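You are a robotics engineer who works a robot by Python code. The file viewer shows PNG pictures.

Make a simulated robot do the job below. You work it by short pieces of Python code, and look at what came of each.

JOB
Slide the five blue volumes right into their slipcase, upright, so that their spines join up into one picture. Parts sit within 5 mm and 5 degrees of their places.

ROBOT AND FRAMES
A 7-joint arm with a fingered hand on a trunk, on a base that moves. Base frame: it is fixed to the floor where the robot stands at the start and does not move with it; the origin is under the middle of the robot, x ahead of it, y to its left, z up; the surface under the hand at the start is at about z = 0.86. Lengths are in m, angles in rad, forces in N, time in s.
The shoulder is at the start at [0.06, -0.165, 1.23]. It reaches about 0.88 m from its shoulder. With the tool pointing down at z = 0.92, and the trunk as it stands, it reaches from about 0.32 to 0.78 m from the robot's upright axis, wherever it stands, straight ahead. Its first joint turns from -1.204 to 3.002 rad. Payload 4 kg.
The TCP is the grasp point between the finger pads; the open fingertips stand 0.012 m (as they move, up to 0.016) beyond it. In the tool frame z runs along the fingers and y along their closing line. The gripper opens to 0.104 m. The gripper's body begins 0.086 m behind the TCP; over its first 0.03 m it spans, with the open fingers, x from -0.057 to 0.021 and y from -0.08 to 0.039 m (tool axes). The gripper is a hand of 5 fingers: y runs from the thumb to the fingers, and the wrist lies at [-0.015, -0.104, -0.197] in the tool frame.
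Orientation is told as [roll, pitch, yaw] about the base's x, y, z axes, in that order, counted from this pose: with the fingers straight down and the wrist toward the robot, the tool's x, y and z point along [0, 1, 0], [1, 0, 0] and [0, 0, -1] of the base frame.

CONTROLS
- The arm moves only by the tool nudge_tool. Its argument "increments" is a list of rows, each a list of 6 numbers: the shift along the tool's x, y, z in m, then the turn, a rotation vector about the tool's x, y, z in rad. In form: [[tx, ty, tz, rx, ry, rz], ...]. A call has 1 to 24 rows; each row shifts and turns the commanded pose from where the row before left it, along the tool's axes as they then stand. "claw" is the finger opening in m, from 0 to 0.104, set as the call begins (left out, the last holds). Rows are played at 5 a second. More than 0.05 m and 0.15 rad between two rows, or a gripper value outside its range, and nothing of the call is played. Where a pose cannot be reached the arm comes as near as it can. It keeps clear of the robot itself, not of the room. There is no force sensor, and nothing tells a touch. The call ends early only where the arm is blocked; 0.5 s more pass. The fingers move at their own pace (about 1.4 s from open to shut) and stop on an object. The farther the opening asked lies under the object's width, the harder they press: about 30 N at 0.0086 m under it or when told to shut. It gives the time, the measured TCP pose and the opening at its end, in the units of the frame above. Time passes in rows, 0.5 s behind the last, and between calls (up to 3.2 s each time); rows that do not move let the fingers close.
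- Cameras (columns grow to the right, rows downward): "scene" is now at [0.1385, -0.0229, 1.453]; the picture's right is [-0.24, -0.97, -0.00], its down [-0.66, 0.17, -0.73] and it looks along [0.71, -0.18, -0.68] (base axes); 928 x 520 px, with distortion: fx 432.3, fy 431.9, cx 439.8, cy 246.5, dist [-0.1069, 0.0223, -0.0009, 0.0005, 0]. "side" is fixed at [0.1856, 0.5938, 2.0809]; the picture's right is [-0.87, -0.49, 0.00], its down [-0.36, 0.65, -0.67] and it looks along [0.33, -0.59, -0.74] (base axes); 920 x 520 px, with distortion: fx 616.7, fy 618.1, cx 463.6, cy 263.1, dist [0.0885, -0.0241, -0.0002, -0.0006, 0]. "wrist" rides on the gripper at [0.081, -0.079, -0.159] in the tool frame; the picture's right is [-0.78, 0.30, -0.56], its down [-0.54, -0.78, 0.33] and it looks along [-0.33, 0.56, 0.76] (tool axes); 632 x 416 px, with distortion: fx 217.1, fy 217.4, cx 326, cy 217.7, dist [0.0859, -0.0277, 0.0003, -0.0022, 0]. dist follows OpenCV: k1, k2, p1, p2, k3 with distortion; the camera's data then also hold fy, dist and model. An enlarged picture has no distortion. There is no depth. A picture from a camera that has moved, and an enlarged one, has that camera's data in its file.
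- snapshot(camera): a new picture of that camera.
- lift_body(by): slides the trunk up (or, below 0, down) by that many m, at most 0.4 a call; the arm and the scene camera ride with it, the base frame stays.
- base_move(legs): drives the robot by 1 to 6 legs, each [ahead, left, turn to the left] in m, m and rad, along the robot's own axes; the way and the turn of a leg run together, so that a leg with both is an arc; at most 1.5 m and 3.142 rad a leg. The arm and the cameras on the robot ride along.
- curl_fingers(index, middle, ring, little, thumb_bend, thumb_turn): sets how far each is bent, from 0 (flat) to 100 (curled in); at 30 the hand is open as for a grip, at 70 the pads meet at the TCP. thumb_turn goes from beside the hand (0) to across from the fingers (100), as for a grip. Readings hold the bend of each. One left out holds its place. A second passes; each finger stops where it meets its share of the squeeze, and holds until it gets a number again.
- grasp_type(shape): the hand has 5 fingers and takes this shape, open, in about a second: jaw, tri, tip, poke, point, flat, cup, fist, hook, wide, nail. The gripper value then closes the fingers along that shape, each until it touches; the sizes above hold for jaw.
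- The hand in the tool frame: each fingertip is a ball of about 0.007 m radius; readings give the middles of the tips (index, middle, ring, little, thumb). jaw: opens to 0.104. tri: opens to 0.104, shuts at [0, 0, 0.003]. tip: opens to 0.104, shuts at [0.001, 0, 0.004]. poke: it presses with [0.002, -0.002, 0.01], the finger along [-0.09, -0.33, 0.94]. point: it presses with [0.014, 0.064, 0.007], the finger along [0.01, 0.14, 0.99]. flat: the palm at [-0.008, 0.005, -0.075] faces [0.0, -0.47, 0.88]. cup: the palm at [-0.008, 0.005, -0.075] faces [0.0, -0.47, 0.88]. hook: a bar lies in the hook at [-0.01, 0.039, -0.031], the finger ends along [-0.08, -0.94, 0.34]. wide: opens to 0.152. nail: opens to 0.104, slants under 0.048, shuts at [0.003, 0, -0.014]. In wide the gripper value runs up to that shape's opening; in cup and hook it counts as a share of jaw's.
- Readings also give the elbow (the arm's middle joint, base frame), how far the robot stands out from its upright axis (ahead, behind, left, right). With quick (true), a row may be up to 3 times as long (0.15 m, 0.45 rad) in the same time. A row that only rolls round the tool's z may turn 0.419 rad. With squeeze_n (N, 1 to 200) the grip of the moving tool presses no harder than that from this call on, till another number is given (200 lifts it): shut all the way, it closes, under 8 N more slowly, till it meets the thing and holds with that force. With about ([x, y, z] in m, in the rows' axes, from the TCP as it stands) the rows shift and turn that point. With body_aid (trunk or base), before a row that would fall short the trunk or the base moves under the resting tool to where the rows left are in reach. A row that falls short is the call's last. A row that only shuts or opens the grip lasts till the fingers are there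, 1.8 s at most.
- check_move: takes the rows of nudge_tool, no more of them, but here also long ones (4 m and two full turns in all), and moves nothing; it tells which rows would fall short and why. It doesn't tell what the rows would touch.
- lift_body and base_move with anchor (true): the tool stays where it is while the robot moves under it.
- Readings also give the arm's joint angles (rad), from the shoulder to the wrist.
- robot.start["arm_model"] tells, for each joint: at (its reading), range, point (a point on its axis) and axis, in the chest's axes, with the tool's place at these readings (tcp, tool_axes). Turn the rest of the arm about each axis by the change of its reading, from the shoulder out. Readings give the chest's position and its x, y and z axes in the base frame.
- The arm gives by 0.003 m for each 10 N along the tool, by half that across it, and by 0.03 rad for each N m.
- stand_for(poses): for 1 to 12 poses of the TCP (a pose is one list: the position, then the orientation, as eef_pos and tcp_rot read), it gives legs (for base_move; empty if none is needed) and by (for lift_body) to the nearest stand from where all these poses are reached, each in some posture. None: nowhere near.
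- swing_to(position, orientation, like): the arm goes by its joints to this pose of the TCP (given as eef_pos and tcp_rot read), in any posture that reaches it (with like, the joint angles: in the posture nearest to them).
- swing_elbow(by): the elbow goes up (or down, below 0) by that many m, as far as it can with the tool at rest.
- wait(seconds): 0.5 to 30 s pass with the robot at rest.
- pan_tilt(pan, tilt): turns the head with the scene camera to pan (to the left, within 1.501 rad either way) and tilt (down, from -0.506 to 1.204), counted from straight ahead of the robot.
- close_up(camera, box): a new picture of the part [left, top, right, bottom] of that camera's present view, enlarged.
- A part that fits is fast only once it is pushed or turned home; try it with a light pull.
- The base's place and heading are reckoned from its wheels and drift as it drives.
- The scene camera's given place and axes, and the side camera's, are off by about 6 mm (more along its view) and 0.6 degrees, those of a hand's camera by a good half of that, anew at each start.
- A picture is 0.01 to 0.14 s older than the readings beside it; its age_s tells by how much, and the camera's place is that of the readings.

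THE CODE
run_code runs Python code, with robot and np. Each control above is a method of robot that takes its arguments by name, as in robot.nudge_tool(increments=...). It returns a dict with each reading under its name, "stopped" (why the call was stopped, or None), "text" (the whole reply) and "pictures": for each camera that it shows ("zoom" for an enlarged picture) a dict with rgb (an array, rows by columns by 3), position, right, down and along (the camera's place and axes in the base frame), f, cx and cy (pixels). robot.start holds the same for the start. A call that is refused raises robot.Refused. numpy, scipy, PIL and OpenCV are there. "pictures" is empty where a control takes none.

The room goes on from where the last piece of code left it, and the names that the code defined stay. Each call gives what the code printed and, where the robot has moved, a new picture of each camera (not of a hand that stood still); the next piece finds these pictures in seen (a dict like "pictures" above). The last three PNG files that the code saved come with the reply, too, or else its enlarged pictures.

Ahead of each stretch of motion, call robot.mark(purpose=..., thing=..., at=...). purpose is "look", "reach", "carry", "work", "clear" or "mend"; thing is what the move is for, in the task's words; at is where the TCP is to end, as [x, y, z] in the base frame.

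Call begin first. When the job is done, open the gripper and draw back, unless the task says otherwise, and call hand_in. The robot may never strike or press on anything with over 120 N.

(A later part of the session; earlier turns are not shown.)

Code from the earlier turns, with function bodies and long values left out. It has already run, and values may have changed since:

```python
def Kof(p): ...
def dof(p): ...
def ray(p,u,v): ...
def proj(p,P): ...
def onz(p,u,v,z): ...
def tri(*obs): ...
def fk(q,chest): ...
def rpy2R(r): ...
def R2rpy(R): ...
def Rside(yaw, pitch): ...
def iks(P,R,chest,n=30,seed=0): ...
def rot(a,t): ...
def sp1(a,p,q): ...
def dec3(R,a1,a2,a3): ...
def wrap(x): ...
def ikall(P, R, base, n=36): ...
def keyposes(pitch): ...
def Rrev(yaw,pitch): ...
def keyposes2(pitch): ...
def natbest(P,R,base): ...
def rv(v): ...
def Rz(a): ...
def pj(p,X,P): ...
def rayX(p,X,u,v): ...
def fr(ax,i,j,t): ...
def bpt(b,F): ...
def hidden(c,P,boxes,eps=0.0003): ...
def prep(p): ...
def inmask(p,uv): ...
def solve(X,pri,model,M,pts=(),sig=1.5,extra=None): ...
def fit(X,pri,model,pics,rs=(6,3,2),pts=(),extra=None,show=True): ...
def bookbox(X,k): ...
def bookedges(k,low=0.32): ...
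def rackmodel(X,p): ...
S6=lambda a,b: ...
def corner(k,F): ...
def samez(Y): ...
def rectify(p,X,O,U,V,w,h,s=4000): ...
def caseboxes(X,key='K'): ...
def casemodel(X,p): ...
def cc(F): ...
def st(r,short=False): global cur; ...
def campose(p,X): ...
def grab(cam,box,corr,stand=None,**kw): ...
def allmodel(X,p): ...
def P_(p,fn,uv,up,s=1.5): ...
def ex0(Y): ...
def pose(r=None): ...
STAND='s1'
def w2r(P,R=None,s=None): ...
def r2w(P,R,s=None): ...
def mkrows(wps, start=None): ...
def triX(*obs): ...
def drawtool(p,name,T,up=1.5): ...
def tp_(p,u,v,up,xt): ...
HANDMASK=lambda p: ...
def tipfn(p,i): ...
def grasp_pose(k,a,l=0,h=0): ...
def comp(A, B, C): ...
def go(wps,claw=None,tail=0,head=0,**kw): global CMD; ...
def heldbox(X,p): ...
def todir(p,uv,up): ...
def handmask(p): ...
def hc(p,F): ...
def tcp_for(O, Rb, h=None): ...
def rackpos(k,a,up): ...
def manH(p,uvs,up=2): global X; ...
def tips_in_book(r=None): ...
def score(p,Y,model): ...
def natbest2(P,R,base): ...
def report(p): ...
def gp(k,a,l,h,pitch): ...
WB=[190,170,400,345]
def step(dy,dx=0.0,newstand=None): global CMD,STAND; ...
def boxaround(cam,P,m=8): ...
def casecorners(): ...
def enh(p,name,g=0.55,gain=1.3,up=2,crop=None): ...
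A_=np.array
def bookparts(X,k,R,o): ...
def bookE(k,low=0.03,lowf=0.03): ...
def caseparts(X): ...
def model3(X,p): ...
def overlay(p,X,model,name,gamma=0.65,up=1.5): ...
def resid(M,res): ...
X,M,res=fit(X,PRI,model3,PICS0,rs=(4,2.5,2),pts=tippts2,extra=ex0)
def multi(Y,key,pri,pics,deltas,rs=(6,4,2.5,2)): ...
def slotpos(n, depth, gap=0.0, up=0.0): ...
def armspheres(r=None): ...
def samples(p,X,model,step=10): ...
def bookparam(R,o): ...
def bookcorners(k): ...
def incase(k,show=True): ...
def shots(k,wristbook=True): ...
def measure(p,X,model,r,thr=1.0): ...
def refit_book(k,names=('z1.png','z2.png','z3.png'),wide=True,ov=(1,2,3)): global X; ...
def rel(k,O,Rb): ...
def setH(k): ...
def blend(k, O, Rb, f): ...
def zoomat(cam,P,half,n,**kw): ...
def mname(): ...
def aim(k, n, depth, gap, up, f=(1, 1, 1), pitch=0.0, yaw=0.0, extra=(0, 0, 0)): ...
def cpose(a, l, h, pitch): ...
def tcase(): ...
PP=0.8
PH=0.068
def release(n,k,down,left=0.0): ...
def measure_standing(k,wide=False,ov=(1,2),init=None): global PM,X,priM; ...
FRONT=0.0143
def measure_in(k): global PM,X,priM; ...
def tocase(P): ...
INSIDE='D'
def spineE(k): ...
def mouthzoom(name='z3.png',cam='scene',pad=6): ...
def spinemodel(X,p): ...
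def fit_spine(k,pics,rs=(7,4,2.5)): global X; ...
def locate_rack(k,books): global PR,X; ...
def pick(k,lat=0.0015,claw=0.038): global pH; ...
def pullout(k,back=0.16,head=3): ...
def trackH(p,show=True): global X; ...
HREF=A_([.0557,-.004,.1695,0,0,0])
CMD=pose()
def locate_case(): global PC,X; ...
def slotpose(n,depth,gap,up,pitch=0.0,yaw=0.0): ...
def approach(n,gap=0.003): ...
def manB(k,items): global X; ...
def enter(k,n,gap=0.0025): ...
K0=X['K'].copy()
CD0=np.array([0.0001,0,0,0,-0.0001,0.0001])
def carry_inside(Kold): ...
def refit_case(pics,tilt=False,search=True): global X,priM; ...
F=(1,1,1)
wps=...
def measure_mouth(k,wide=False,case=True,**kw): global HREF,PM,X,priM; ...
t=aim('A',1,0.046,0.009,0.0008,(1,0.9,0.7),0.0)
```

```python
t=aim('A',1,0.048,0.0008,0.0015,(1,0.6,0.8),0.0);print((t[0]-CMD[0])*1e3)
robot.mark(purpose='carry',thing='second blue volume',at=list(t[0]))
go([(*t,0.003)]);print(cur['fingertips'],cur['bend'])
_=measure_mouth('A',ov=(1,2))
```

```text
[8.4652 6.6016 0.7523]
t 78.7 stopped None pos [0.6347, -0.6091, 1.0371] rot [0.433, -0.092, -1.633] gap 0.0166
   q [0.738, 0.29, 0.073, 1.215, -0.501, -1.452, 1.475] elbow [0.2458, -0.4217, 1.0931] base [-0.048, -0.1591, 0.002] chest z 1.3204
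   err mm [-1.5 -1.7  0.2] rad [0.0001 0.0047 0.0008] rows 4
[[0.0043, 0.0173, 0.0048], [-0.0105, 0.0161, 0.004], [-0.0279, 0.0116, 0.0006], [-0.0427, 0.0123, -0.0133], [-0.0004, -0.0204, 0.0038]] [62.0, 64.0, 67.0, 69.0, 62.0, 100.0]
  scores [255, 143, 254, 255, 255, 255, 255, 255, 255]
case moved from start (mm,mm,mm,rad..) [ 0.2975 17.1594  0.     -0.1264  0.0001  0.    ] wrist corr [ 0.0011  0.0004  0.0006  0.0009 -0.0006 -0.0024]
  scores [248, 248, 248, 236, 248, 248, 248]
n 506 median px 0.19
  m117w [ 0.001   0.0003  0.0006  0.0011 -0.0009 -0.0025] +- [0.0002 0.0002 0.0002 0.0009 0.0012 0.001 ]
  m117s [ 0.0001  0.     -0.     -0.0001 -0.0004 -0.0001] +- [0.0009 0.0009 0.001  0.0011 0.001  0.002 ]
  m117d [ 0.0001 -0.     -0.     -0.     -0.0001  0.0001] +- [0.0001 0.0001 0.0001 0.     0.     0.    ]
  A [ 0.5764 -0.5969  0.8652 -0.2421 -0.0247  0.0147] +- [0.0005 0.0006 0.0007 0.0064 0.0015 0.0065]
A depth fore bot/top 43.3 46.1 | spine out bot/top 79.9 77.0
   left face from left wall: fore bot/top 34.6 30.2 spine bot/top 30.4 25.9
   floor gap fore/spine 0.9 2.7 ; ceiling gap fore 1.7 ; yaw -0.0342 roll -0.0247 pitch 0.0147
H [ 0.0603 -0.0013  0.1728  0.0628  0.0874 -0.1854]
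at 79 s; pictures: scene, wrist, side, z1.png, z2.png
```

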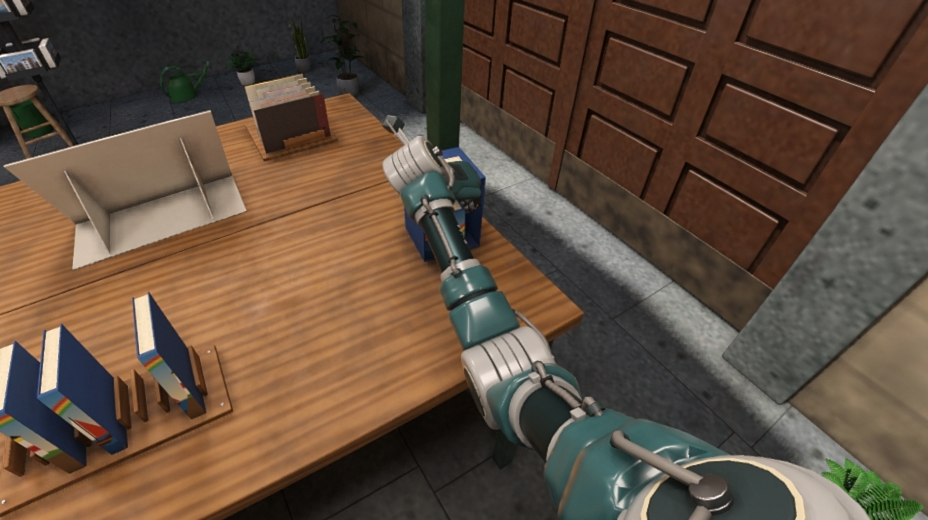

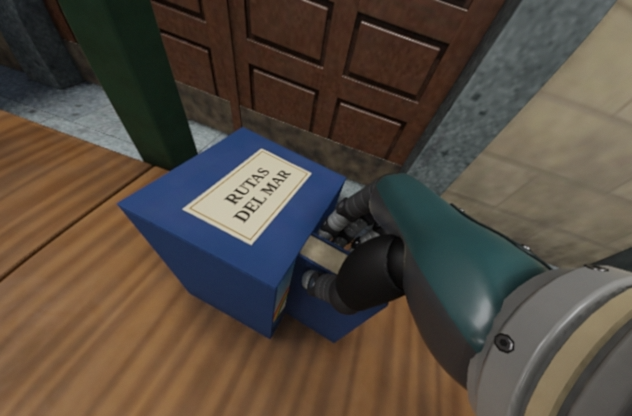

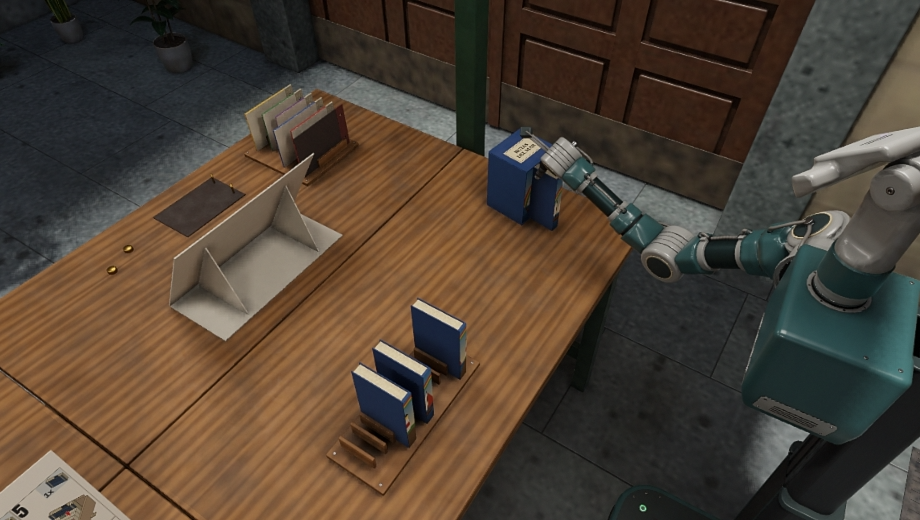

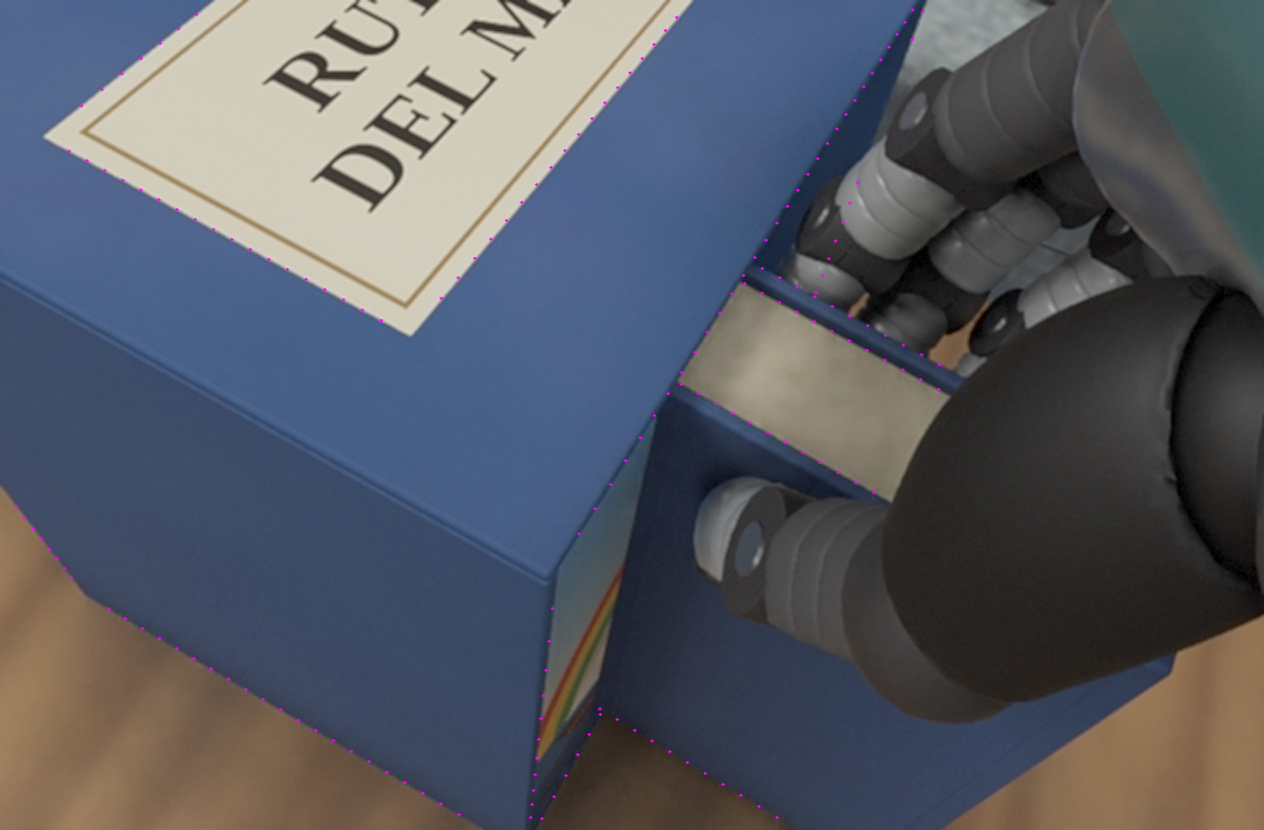

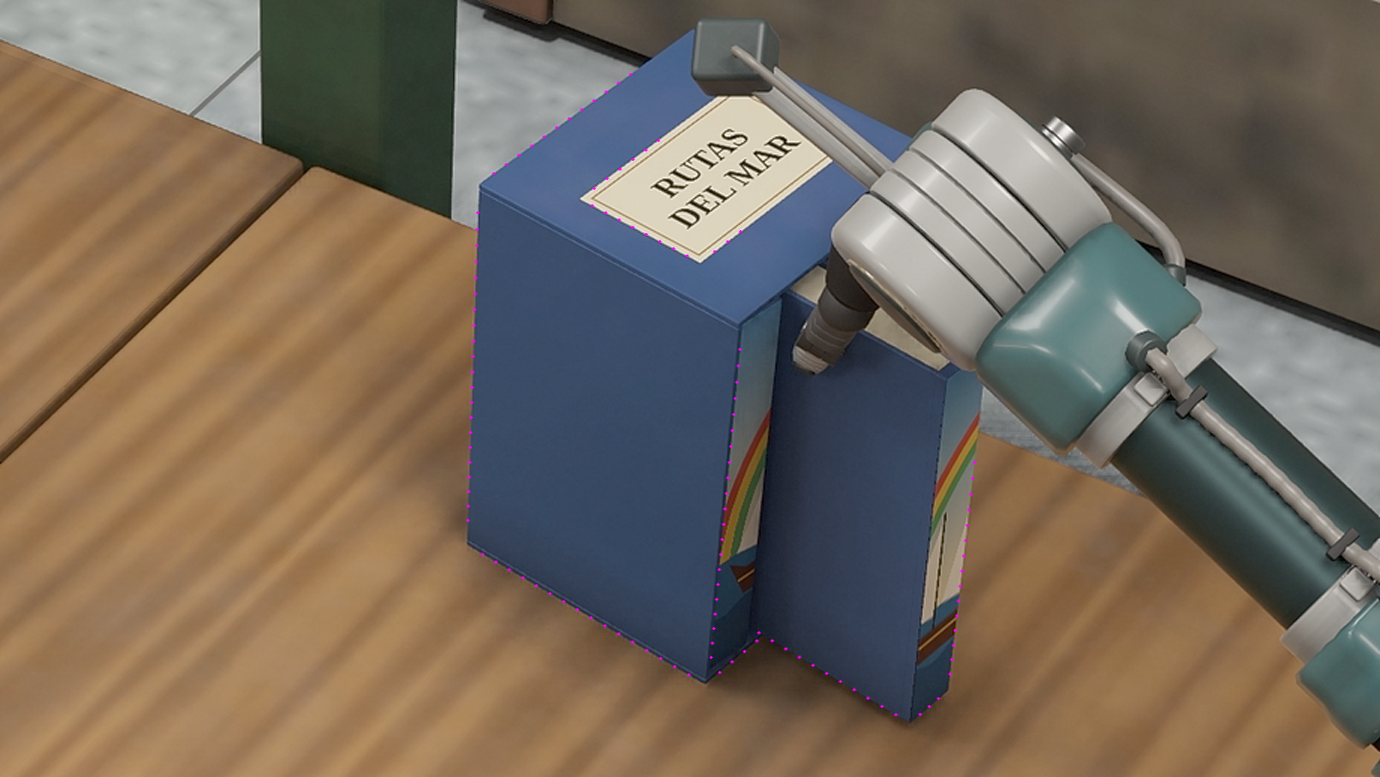

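```python
M,res=measure_mouth('A',ov=(1,2,3))
```

```text
scores [254, 254, 254, 254, 254, 142, 254, 254, 254]
case moved from start (mm,mm,mm,rad..) [ 0.2989 17.1568  0.     -0.1264  0.0001  0.    ] wrist corr [ 0.0011  0.0004  0.0006  0.0008 -0.0005 -0.0025]
  scores [250, 250, 250, 250, 250, 250, 250]
n 507 median px 0.2
  m118w [ 0.0011  0.0004  0.0006  0.0009 -0.0005 -0.0025] +- [0.0002 0.0002 0.0002 0.0009 0.0012 0.001 ]
  m118s [ 0.0001  0.     -0.     -0.0001 -0.0004 -0.0001] +- [0.0009 0.0009 0.001  0.0011 0.001  0.002 ]
  m118d [ 0.0001 -0.     -0.     -0.     -0.0001  0.0001] +- [0.0001 0.0001 0.0001 0.     0.     0.    ]
  A [ 0.5764 -0.597   0.8651 -0.242  -0.0245  0.0151] +- [0.0005 0.0006 0.0007 0.0063 0.0015 0.0065]
A depth fore bot/top 43.3 46.2 | spine out bot/top 79.9 76.9
   left face from left wall: fore bot/top 34.7 30.3 spine bot/top 30.5 26.0
   floor gap fore/spine 0.7 2.5 ; ceiling gap fore 1.9 ; yaw -0.0341 roll -0.0245 pitch 0.0151
H [ 0.0602 -0.0012  0.173   0.0629  0.0878 -0.1852]
at 79 s; pictures: z1.png, z2.png, z3.png
```

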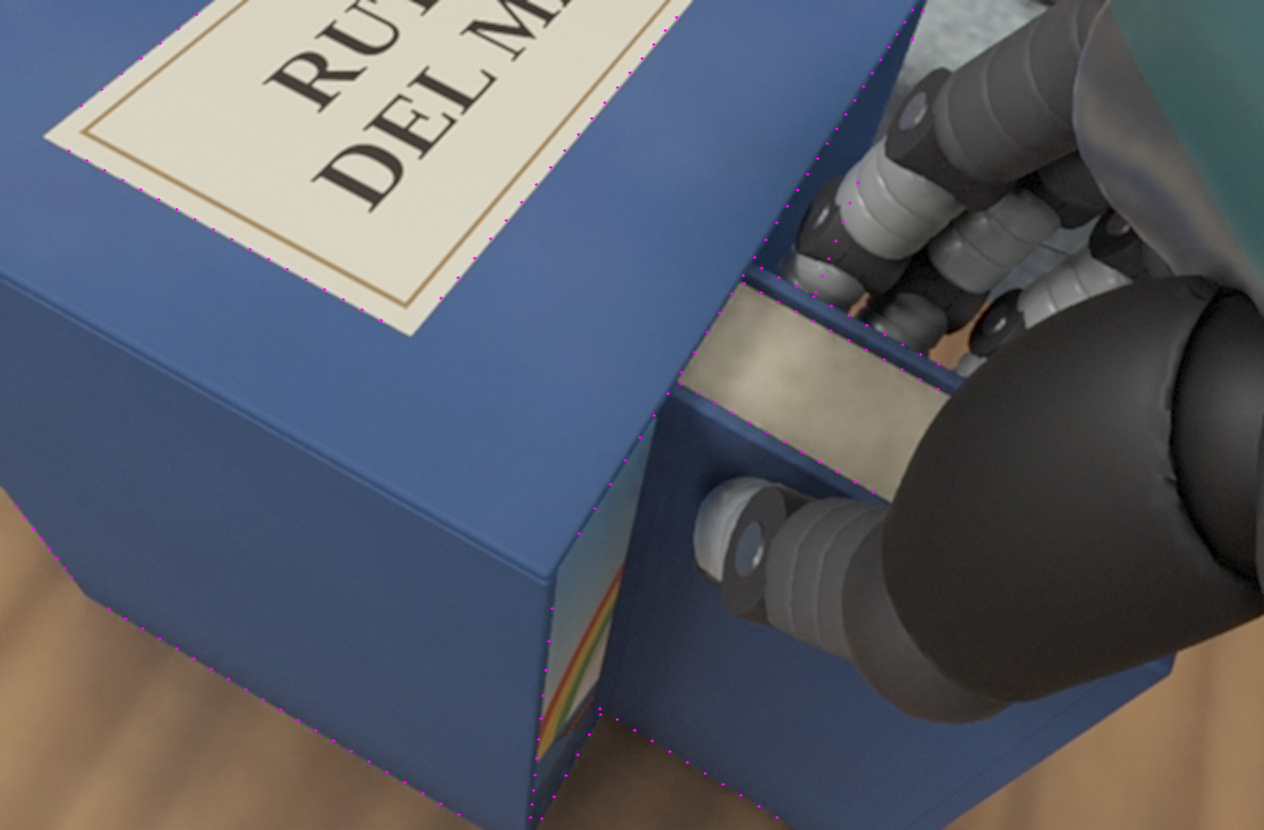

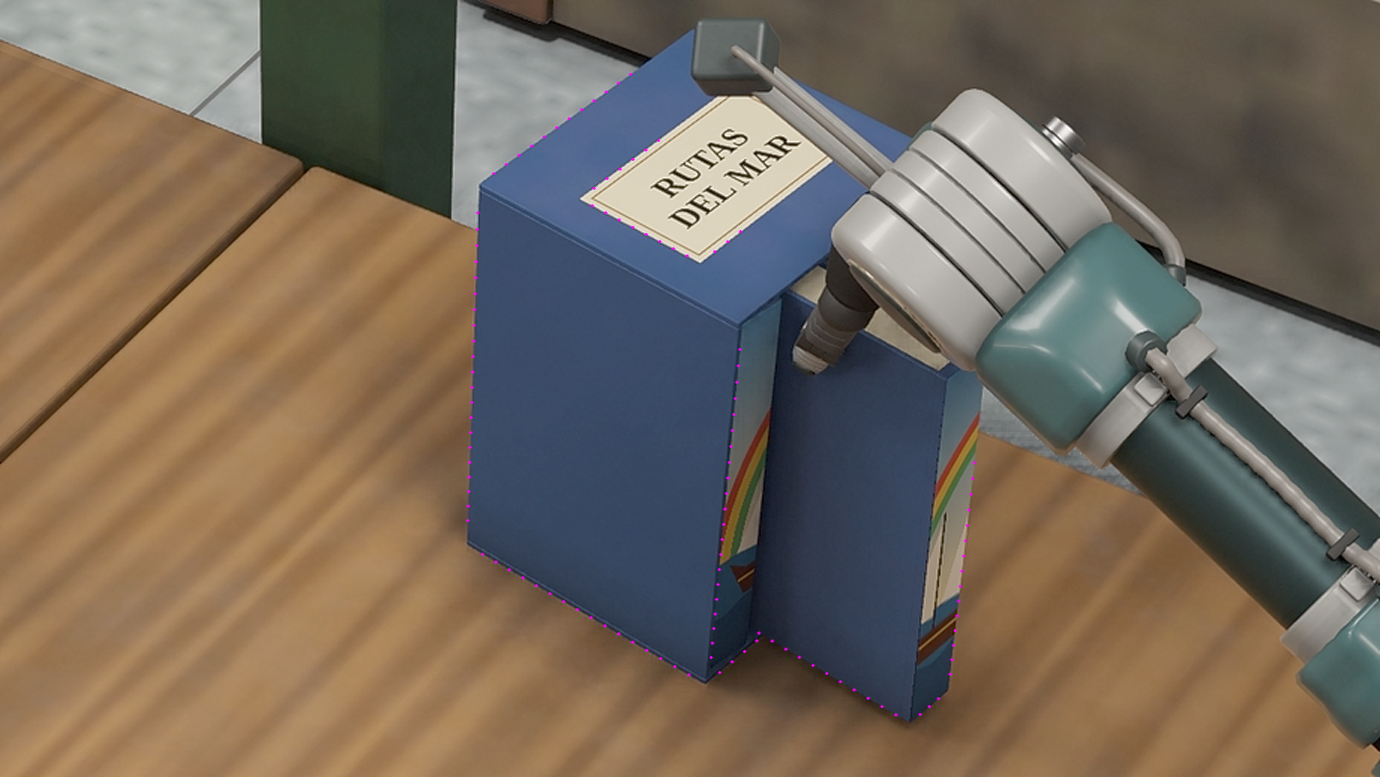

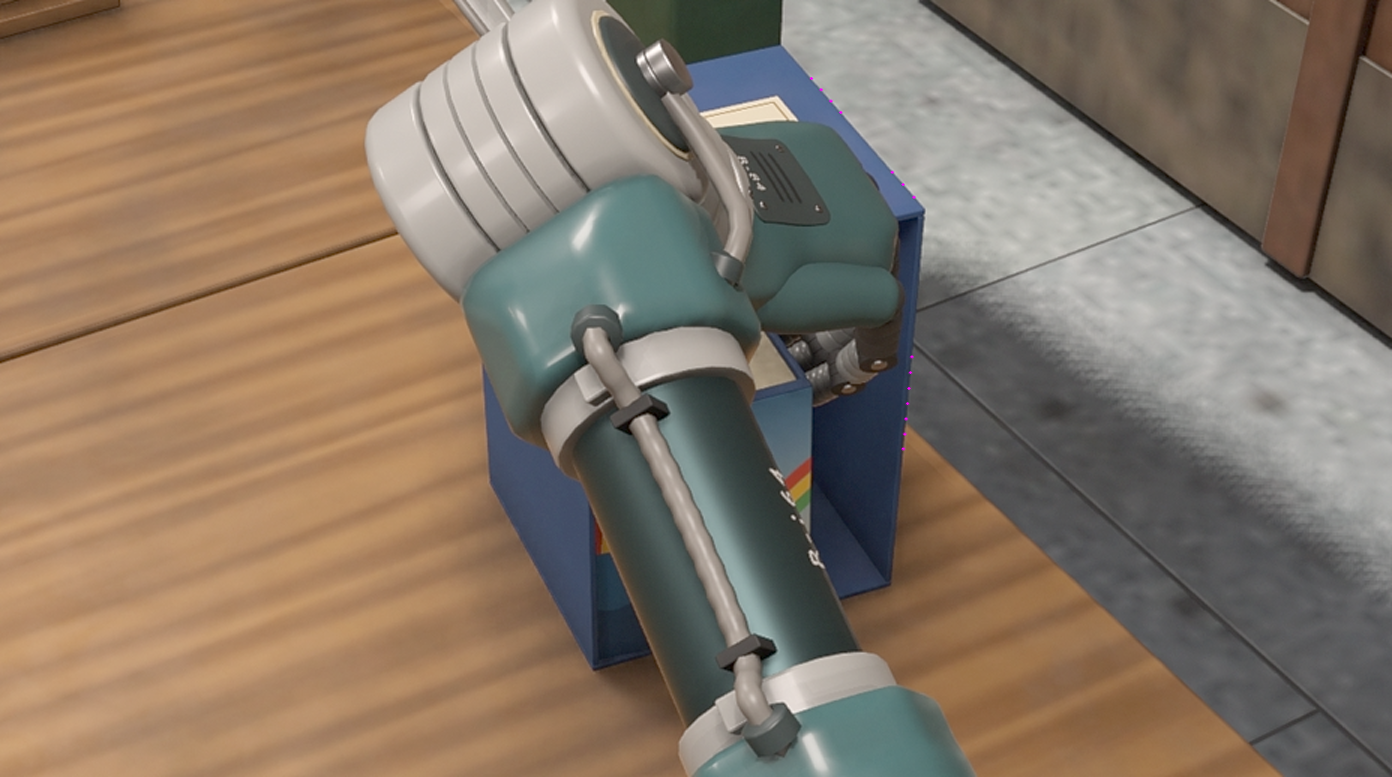

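```python
robot.mark(purpose='carry',thing='second blue volume',at=list(aim('A',1,0.045,0.002,0.0016,(0.9,0.7,0.9))[0]))
go([(*aim('A',1,0.044,0.006,0.0016,(0.4,0.5,0.4)),0.002),(*aim('A',1,0.045,0.002,0.0016,(0.9,0.7,0.9)),0.002)])
M,res=measure_mouth('A',ov=(1,2))
```

```text
t 79.4 stopped None pos [0.6345, -0.6089, 1.0368] rot [0.454, -0.075, -1.613] gap 0.0163
   q [0.721, 0.293, 0.089, 1.241, -0.473, -1.436, 1.461] elbow [0.2407, -0.4226, 1.0905] base [-0.0479, -0.1591, 0.002] chest z 1.3204
   err mm [-1.6 -2.7 -0.5] rad [-0.0031 -0.0019 -0.0081] rows 2
  scores [240, 240, 242, 240, 240, 240, 240, 240, 240]
case moved from start (mm,mm,mm,rad..) [ 0.3676 17.2404  0.     -0.1263  0.0001  0.    ] wrist corr [ 0.0003  0.0002  0.0009 -0.     -0.001  -0.0023]
  scores [253, 253, 238, 253, 253, 253, 253]
n 507 median px 0.2
  m119w [ 0.0003  0.0002  0.001   0.0001 -0.0012 -0.0021] +- [0.0002 0.0002 0.0002 0.0009 0.0012 0.001 ]
  m119s [ 0.0001  0.     -0.      0.0001 -0.0003 -0.0001] +- [0.0009 0.0009 0.001  0.0011 0.001  0.002 ]
  m119d [ 0.0001  0.      0.      0.     -0.0001  0.0001] +- [0.0001 0.0001 0.0001 0.     0.     0.    ]
  A [ 0.5764 -0.5968  0.8652 -0.2375 -0.0233  0.0123] +- [0.0005 0.0006 0.0007 0.0064 0.0015 0.0065]
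A depth fore bot/top 43.3 45.7 | spine out bot/top 79.9 77.5
   left face from left wall: fore bot/top 34.1 29.8 spine bot/top 30.4 26.2
   floor gap fore/spine 1.1 2.6 ; ceiling gap fore 1.5 ; yaw -0.0297 roll -0.0233 pitch 0.0123
H [ 0.0605 -0.0013  0.1724  0.0444  0.105  -0.2011]
at 79 s; pictures: scene, wrist, side, z1.png, z2.png
```

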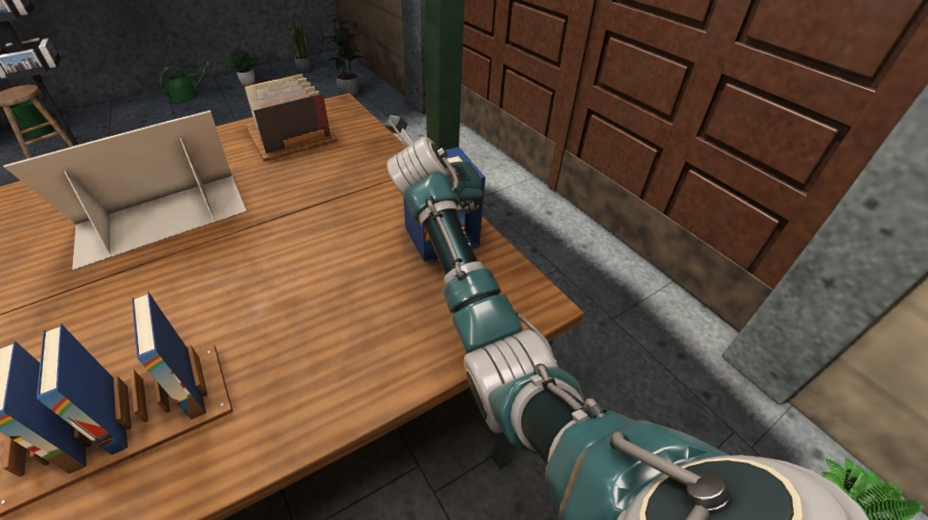

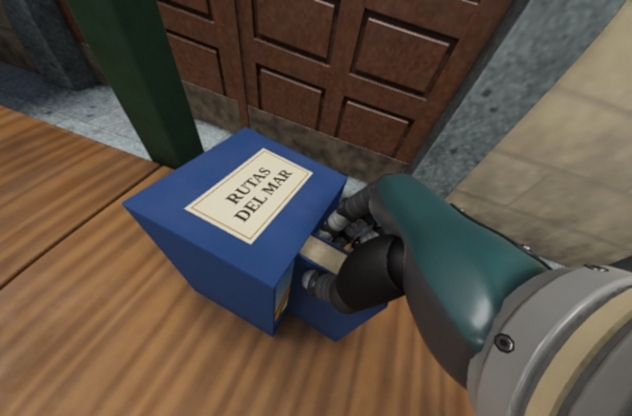

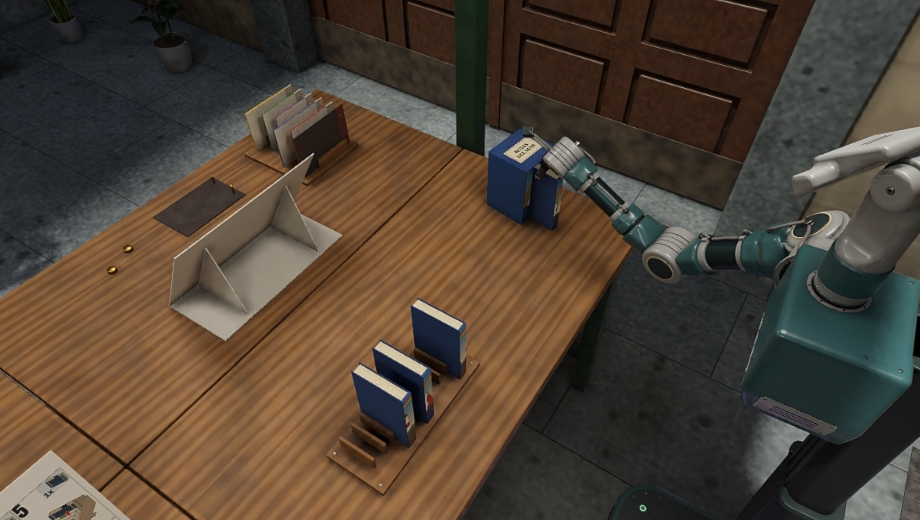

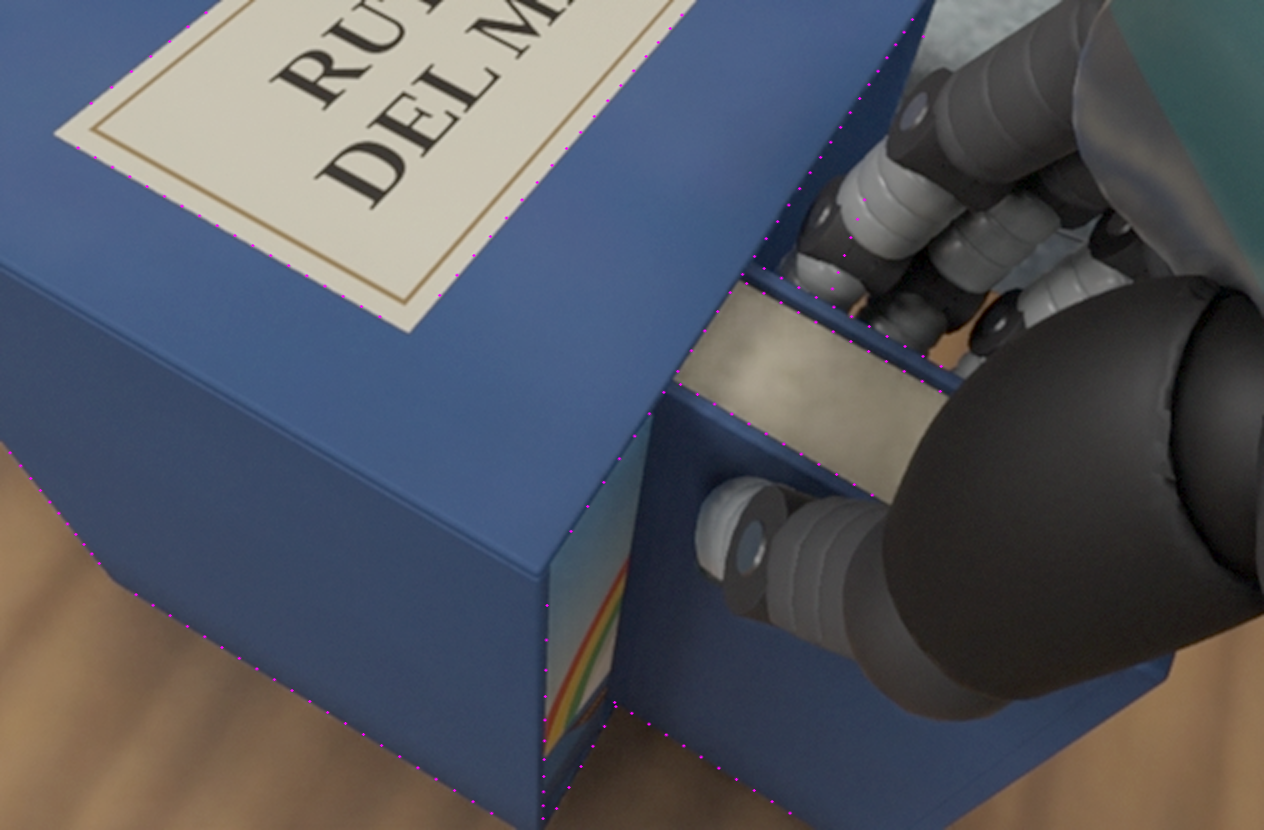

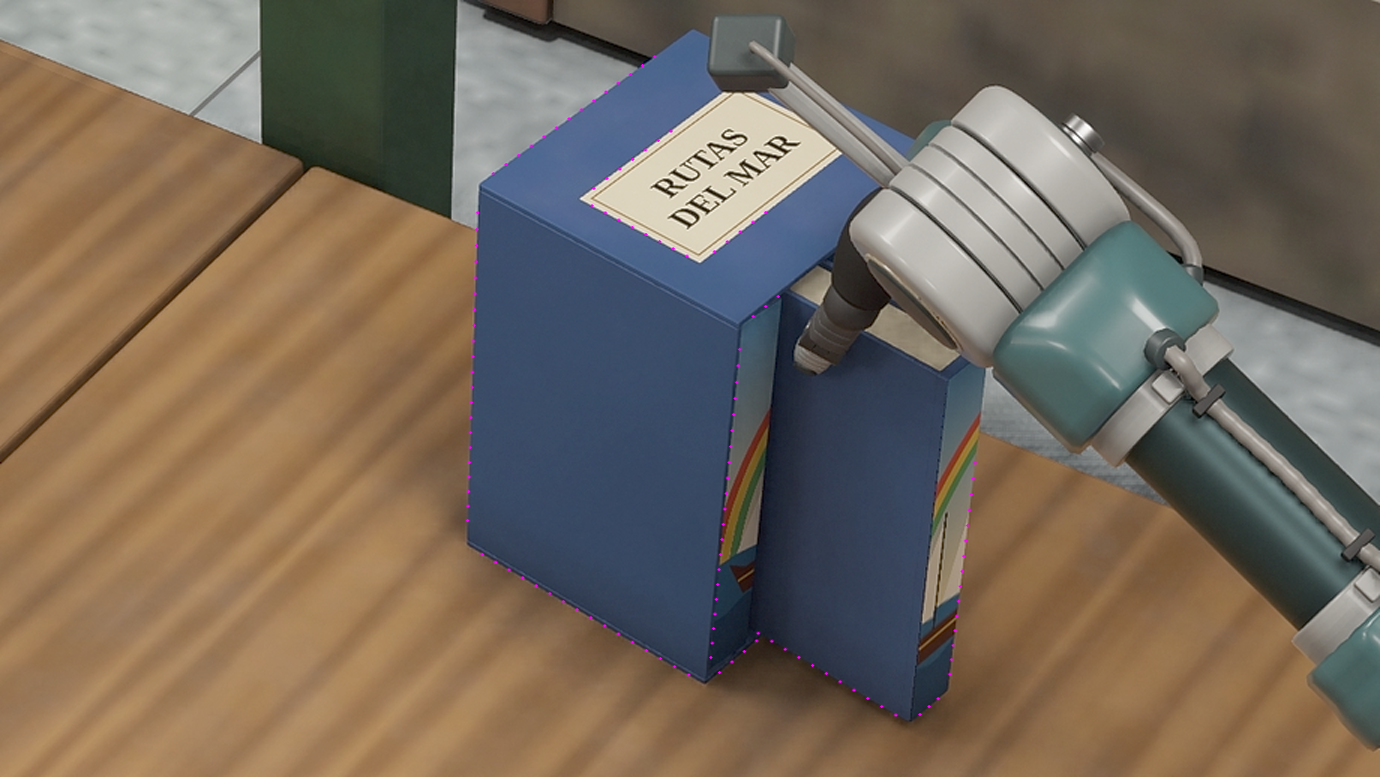

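```python
IDX=0.0105   # the index tip lies this far right of the TCP at claw 0.006
def spine_l(k):
    Q=incase(k,False);D,W,H,t=X['cdim'];return (W/2-t)-Q[0,:,0,1].mean()/1e3,Q[0,:,0,0].mean()/1e3
def release2(k,down,off=0.006,left=0.0,claw=0.048):
    Rk=Rz(X['K'][3]);l,sp=spine_l(k)
    go([(CMD[0]+Rk@[0,left,-down],CMD[1],0.003)])
    robot.mark(purpose='clear',thing='blue volume',at=list(cpose(sp-0.03,l,0.16,1.05)[0]))
    go([(CMD[0]+Rk@[-0.004,0,0.0005],CMD[1],0.004),(CMD[0]+Rk@[-0.016,0,0.001],CMD[1],0.012),(*cpose(sp-0.03,l+0.001,0.16,1.05),0.022)],claw=claw,head=1)
    robot.mark(purpose='reach',thing='spine of the blue volume',at=list(cpose(sp-0.026,l+off-IDX,PH,PP)[0]))
    go([(*cpose(sp-0.033,l-0.002,0.10,0.9),0.03),(*cpose(sp-0.026,l+off-IDX,PH,PP),0.018)],claw=0.006)
    print(cur['fingertips'])
print(spine_l('A'),PH,PP,FRONT)
release2('A',0.002,off=0.007,left=-0.001)
X['A'][2]=0.8598+0.0001;X['A'][4]=0;X['A'][5]=-0.033
M,res=measure_standing('A',wide=True,ov=(1,2))
```

```text
(np.float64(0.0433300588116067), np.float64(-0.07991965985451172)) 0.068 0.8 0.0143
t 80.0 stopped None pos [0.6338, -0.6091, 1.0358] rot [0.454, -0.076, -1.611] gap 0.0163
   q [0.719, 0.293, 0.089, 1.241, -0.473, -1.433, 1.463] elbow [0.241, -0.4255, 1.0873] base [-0.0479, -0.1591, 0.002] chest z 1.3212
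   err mm [-2.1 -1.9  0.5] rad [-0.0041 -0.0018 -0.0061] rows 1
t 83.3 stopped None pos [0.5431, -0.5915, 1.022] rot [0.519, 0.001, -1.788] gap 0.0471
   q [0.466, 0.236, 0.185, 1.628, -0.513, -1.611, 1.56] elbow [0.1819, -0.4049, 1.035] base [-0.0479, -0.1591, 0.002] chest z 1.32
   err mm [-0.5 -0.3 -0.6] rad [ 0.0014  0.0015 -0.005 ] rows 9
t 84.8 stopped None pos [0.548, -0.5872, 0.9287] rot [0.77, 0.003, -1.787] gap 0.0064
   q [0.244, 0.222, 0.141, 1.541, -0.569, -1.201, 1.96] elbow [0.1109, -0.4009, 1.0011] base [-0.0479, -0.1591, 0.002] chest z 1.3213
   err mm [-0.4  0.5 -1.9] rad [ 0.0031  0.0001 -0.004 ] rows 5
[[0.0058, 0.0081, 0.004], [-0.0117, 0.0099, 0.0038], [-0.0268, 0.0109, 0.0003], [-0.0429, 0.0121, -0.0118], [0.0004, -0.0077, 0.0022]]
  scores [283, 283, 283, 283, 283, 283, 283]
n 781 median px 0.16
  m120w [-0.0005  0.0004  0.0003 -0.001  -0.0008 -0.0019] +- [0.0003 0.0003 0.0003 0.0008 0.0011 0.0011]
  m120s [-0.0005  0.0001  0.0002 -0.     -0.0006 -0.0014] +- [0.0008 0.0008 0.0007 0.0009 0.0008 0.0013]
  m120d [ 0.0001 -0.0001  0.      0.     -0.0001  0.0002] +- [0.0004 0.0004 0.0005 0.0003 0.0003 0.0005]
  A [ 0.5766 -0.5975  0.8597 -0.2258  0.0006 -0.0363] +- [0.0004 0.0004 0.0003 0.0042 0.0015 0.0033]
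A depth fore bot/top 43.6 36.9 | spine out bot/top 79.6 86.3
   left face from left wall: fore bot/top 33.2 33.2 spine bot/top 31.0 31.0
   floor gap fore/spine 1.7 -2.8 ; ceiling gap fore 1.0 ; yaw -0.0180 roll 0.0006 pitch -0.0363
at 85 s; pictures: scene, wrist, side, z1.png, z2.png
```

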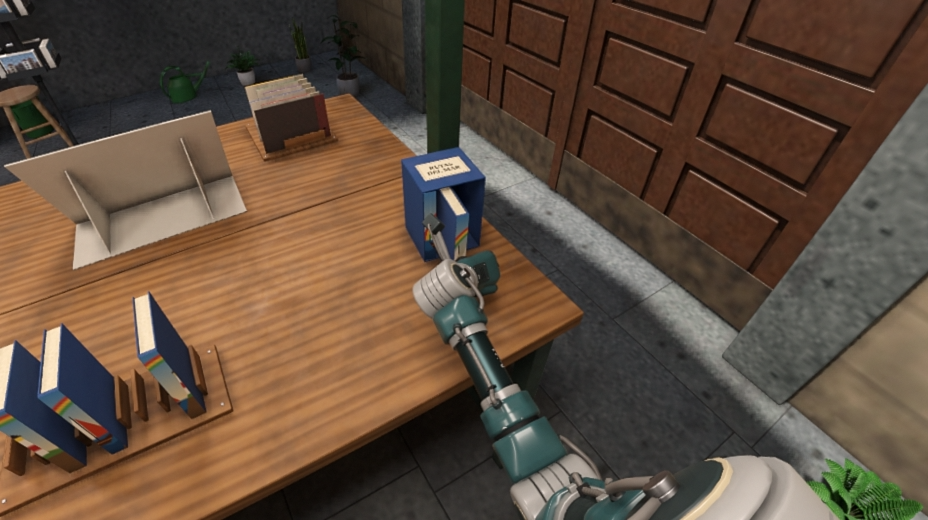

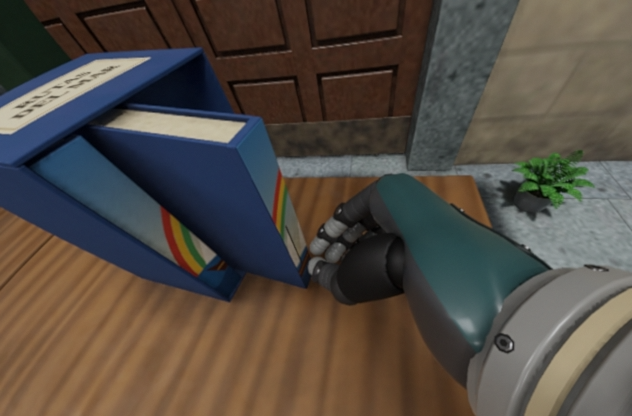

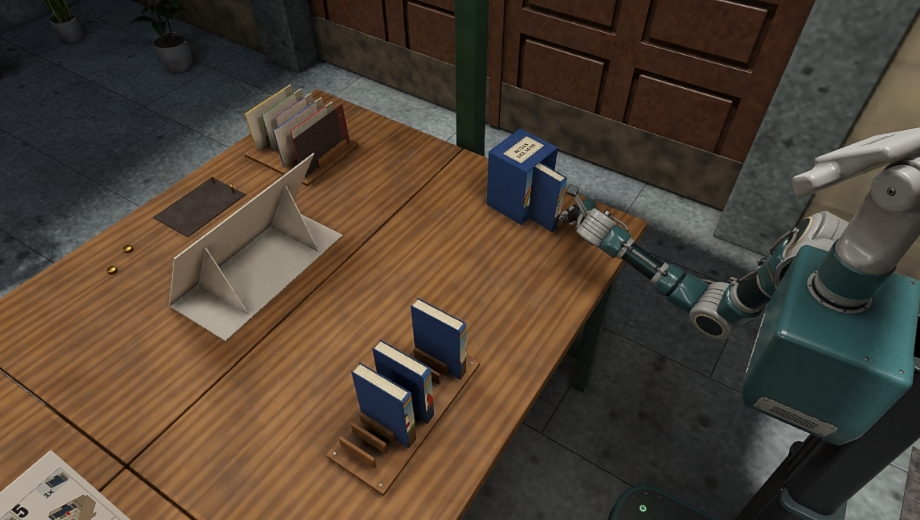

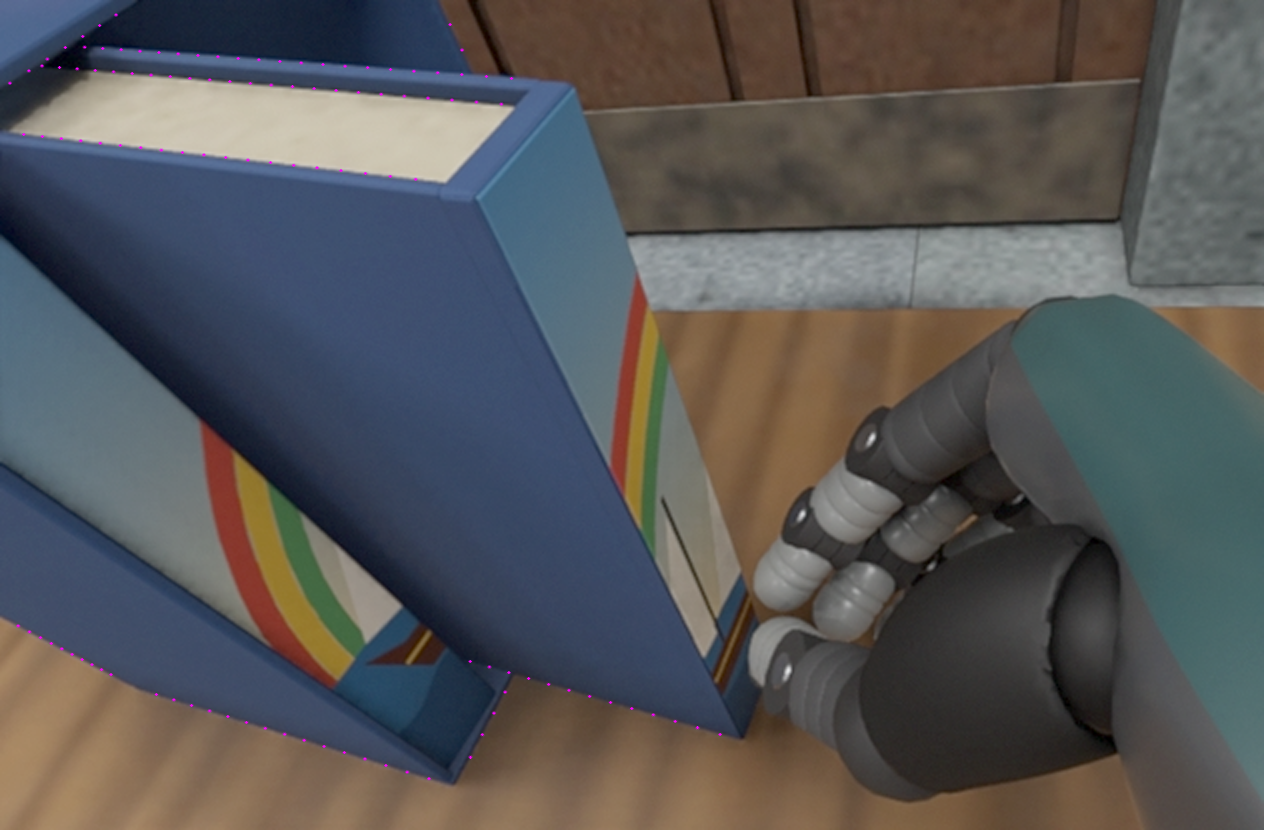

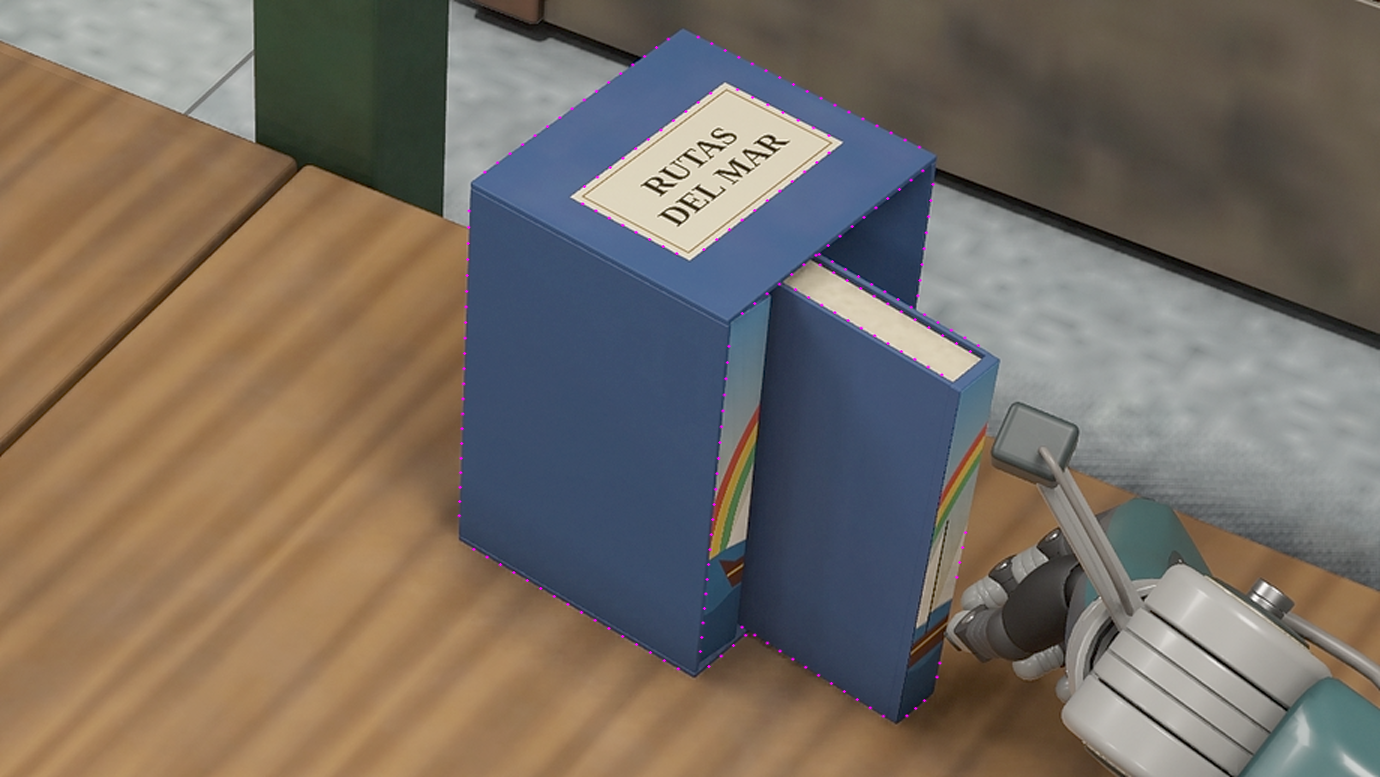

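```python
IDX=0.008
print(tcase())
l,sp=spine_l('A');lt=l+0.007-IDX
robot.mark(purpose='work',thing='second blue volume',at=list(cpose(-0.038-FRONT,lt-0.001,PH,PP)[0]))
go([(*cpose(sp-0.003-FRONT,lt,PH,PP),0.006),(*cpose(-0.038-FRONT,lt-0.001,PH,PP),0.009)])
print(tcase(),cur['fingertips'])
X['A']=bookparam(*slotpos(1,X['dim'][0]-0.039,0.004,0)[::-1])
M,res=measure_standing('A',wide=True,ov=(1,2));refit_case(PM,search=False)
```

```text
[-0.1064  0.0394  0.0661]
t 86.7 stopped None pos [0.5989, -0.6026, 0.9305] rot [0.77, 0.003, -1.787] gap 0.0063
   q [0.408, 0.248, 0.112, 1.312, -0.576, -1.14, 1.993] elbow [0.16, -0.4081, 1.0243] base [-0.0479, -0.1591, 0.002] chest z 1.321
   err mm [-1.5 -1.5 -0.1] rad [ 0.0031  0.0001 -0.004 ] rows 7
[-0.0534  0.0438  0.0679] [[0.0069, 0.0094, 0.0049], [-0.0113, 0.0099, 0.0024], [-0.0268, 0.0109, 0.0003], [-0.0429, 0.0121, -0.0118], [-0.0003, -0.0113, 0.0029]]
  scores [286, 286, 299, 299, 299, 270, 299]
n 739 median px 0.16
  m121w [ 0.0002  0.     -0.0013 -0.0006 -0.0026 -0.0019] +- [0.0002 0.0003 0.0002 0.0008 0.001  0.0012]
  m121s [-0.0001 -0.      0.0004  0.0001 -0.0005 -0.0011] +- [0.0008 0.0008 0.0008 0.0009 0.0009 0.0013]
  m121d [ 0.0001  0.     -0.      0.0001 -0.0002  0.0001] +- [0.0004 0.0004 0.0005 0.0003 0.0003 0.0005]
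  A [ 0.6188 -0.6092  0.8627 -0.2069  0.0007 -0.0007] +- [0.0004 0.0004 0.0003 0.0098 0.002  0.0034]
A depth fore bot/top 87.3 87.2 | spine out bot/top 35.9 36.1
   left face from left wall: fore bot/top 33.7 33.8 spine bot/top 33.8 33.9
   floor gap fore/spine 0.3 0.2 ; ceiling gap fore 2.3 ; yaw 0.0009 roll 0.0007 pitch -0.0007
  scores [378]
case moved from start (mm,mm,mm,rad..) [ 0.5724 17.0376  0.     -0.1255  0.0001  0.    ] wrist corr [ 0.0003 -0.0003 -0.001  -0.0002 -0.0017 -0.0005]
at 87 s; pictures: scene, wrist, side, z1.png, z2.png
```

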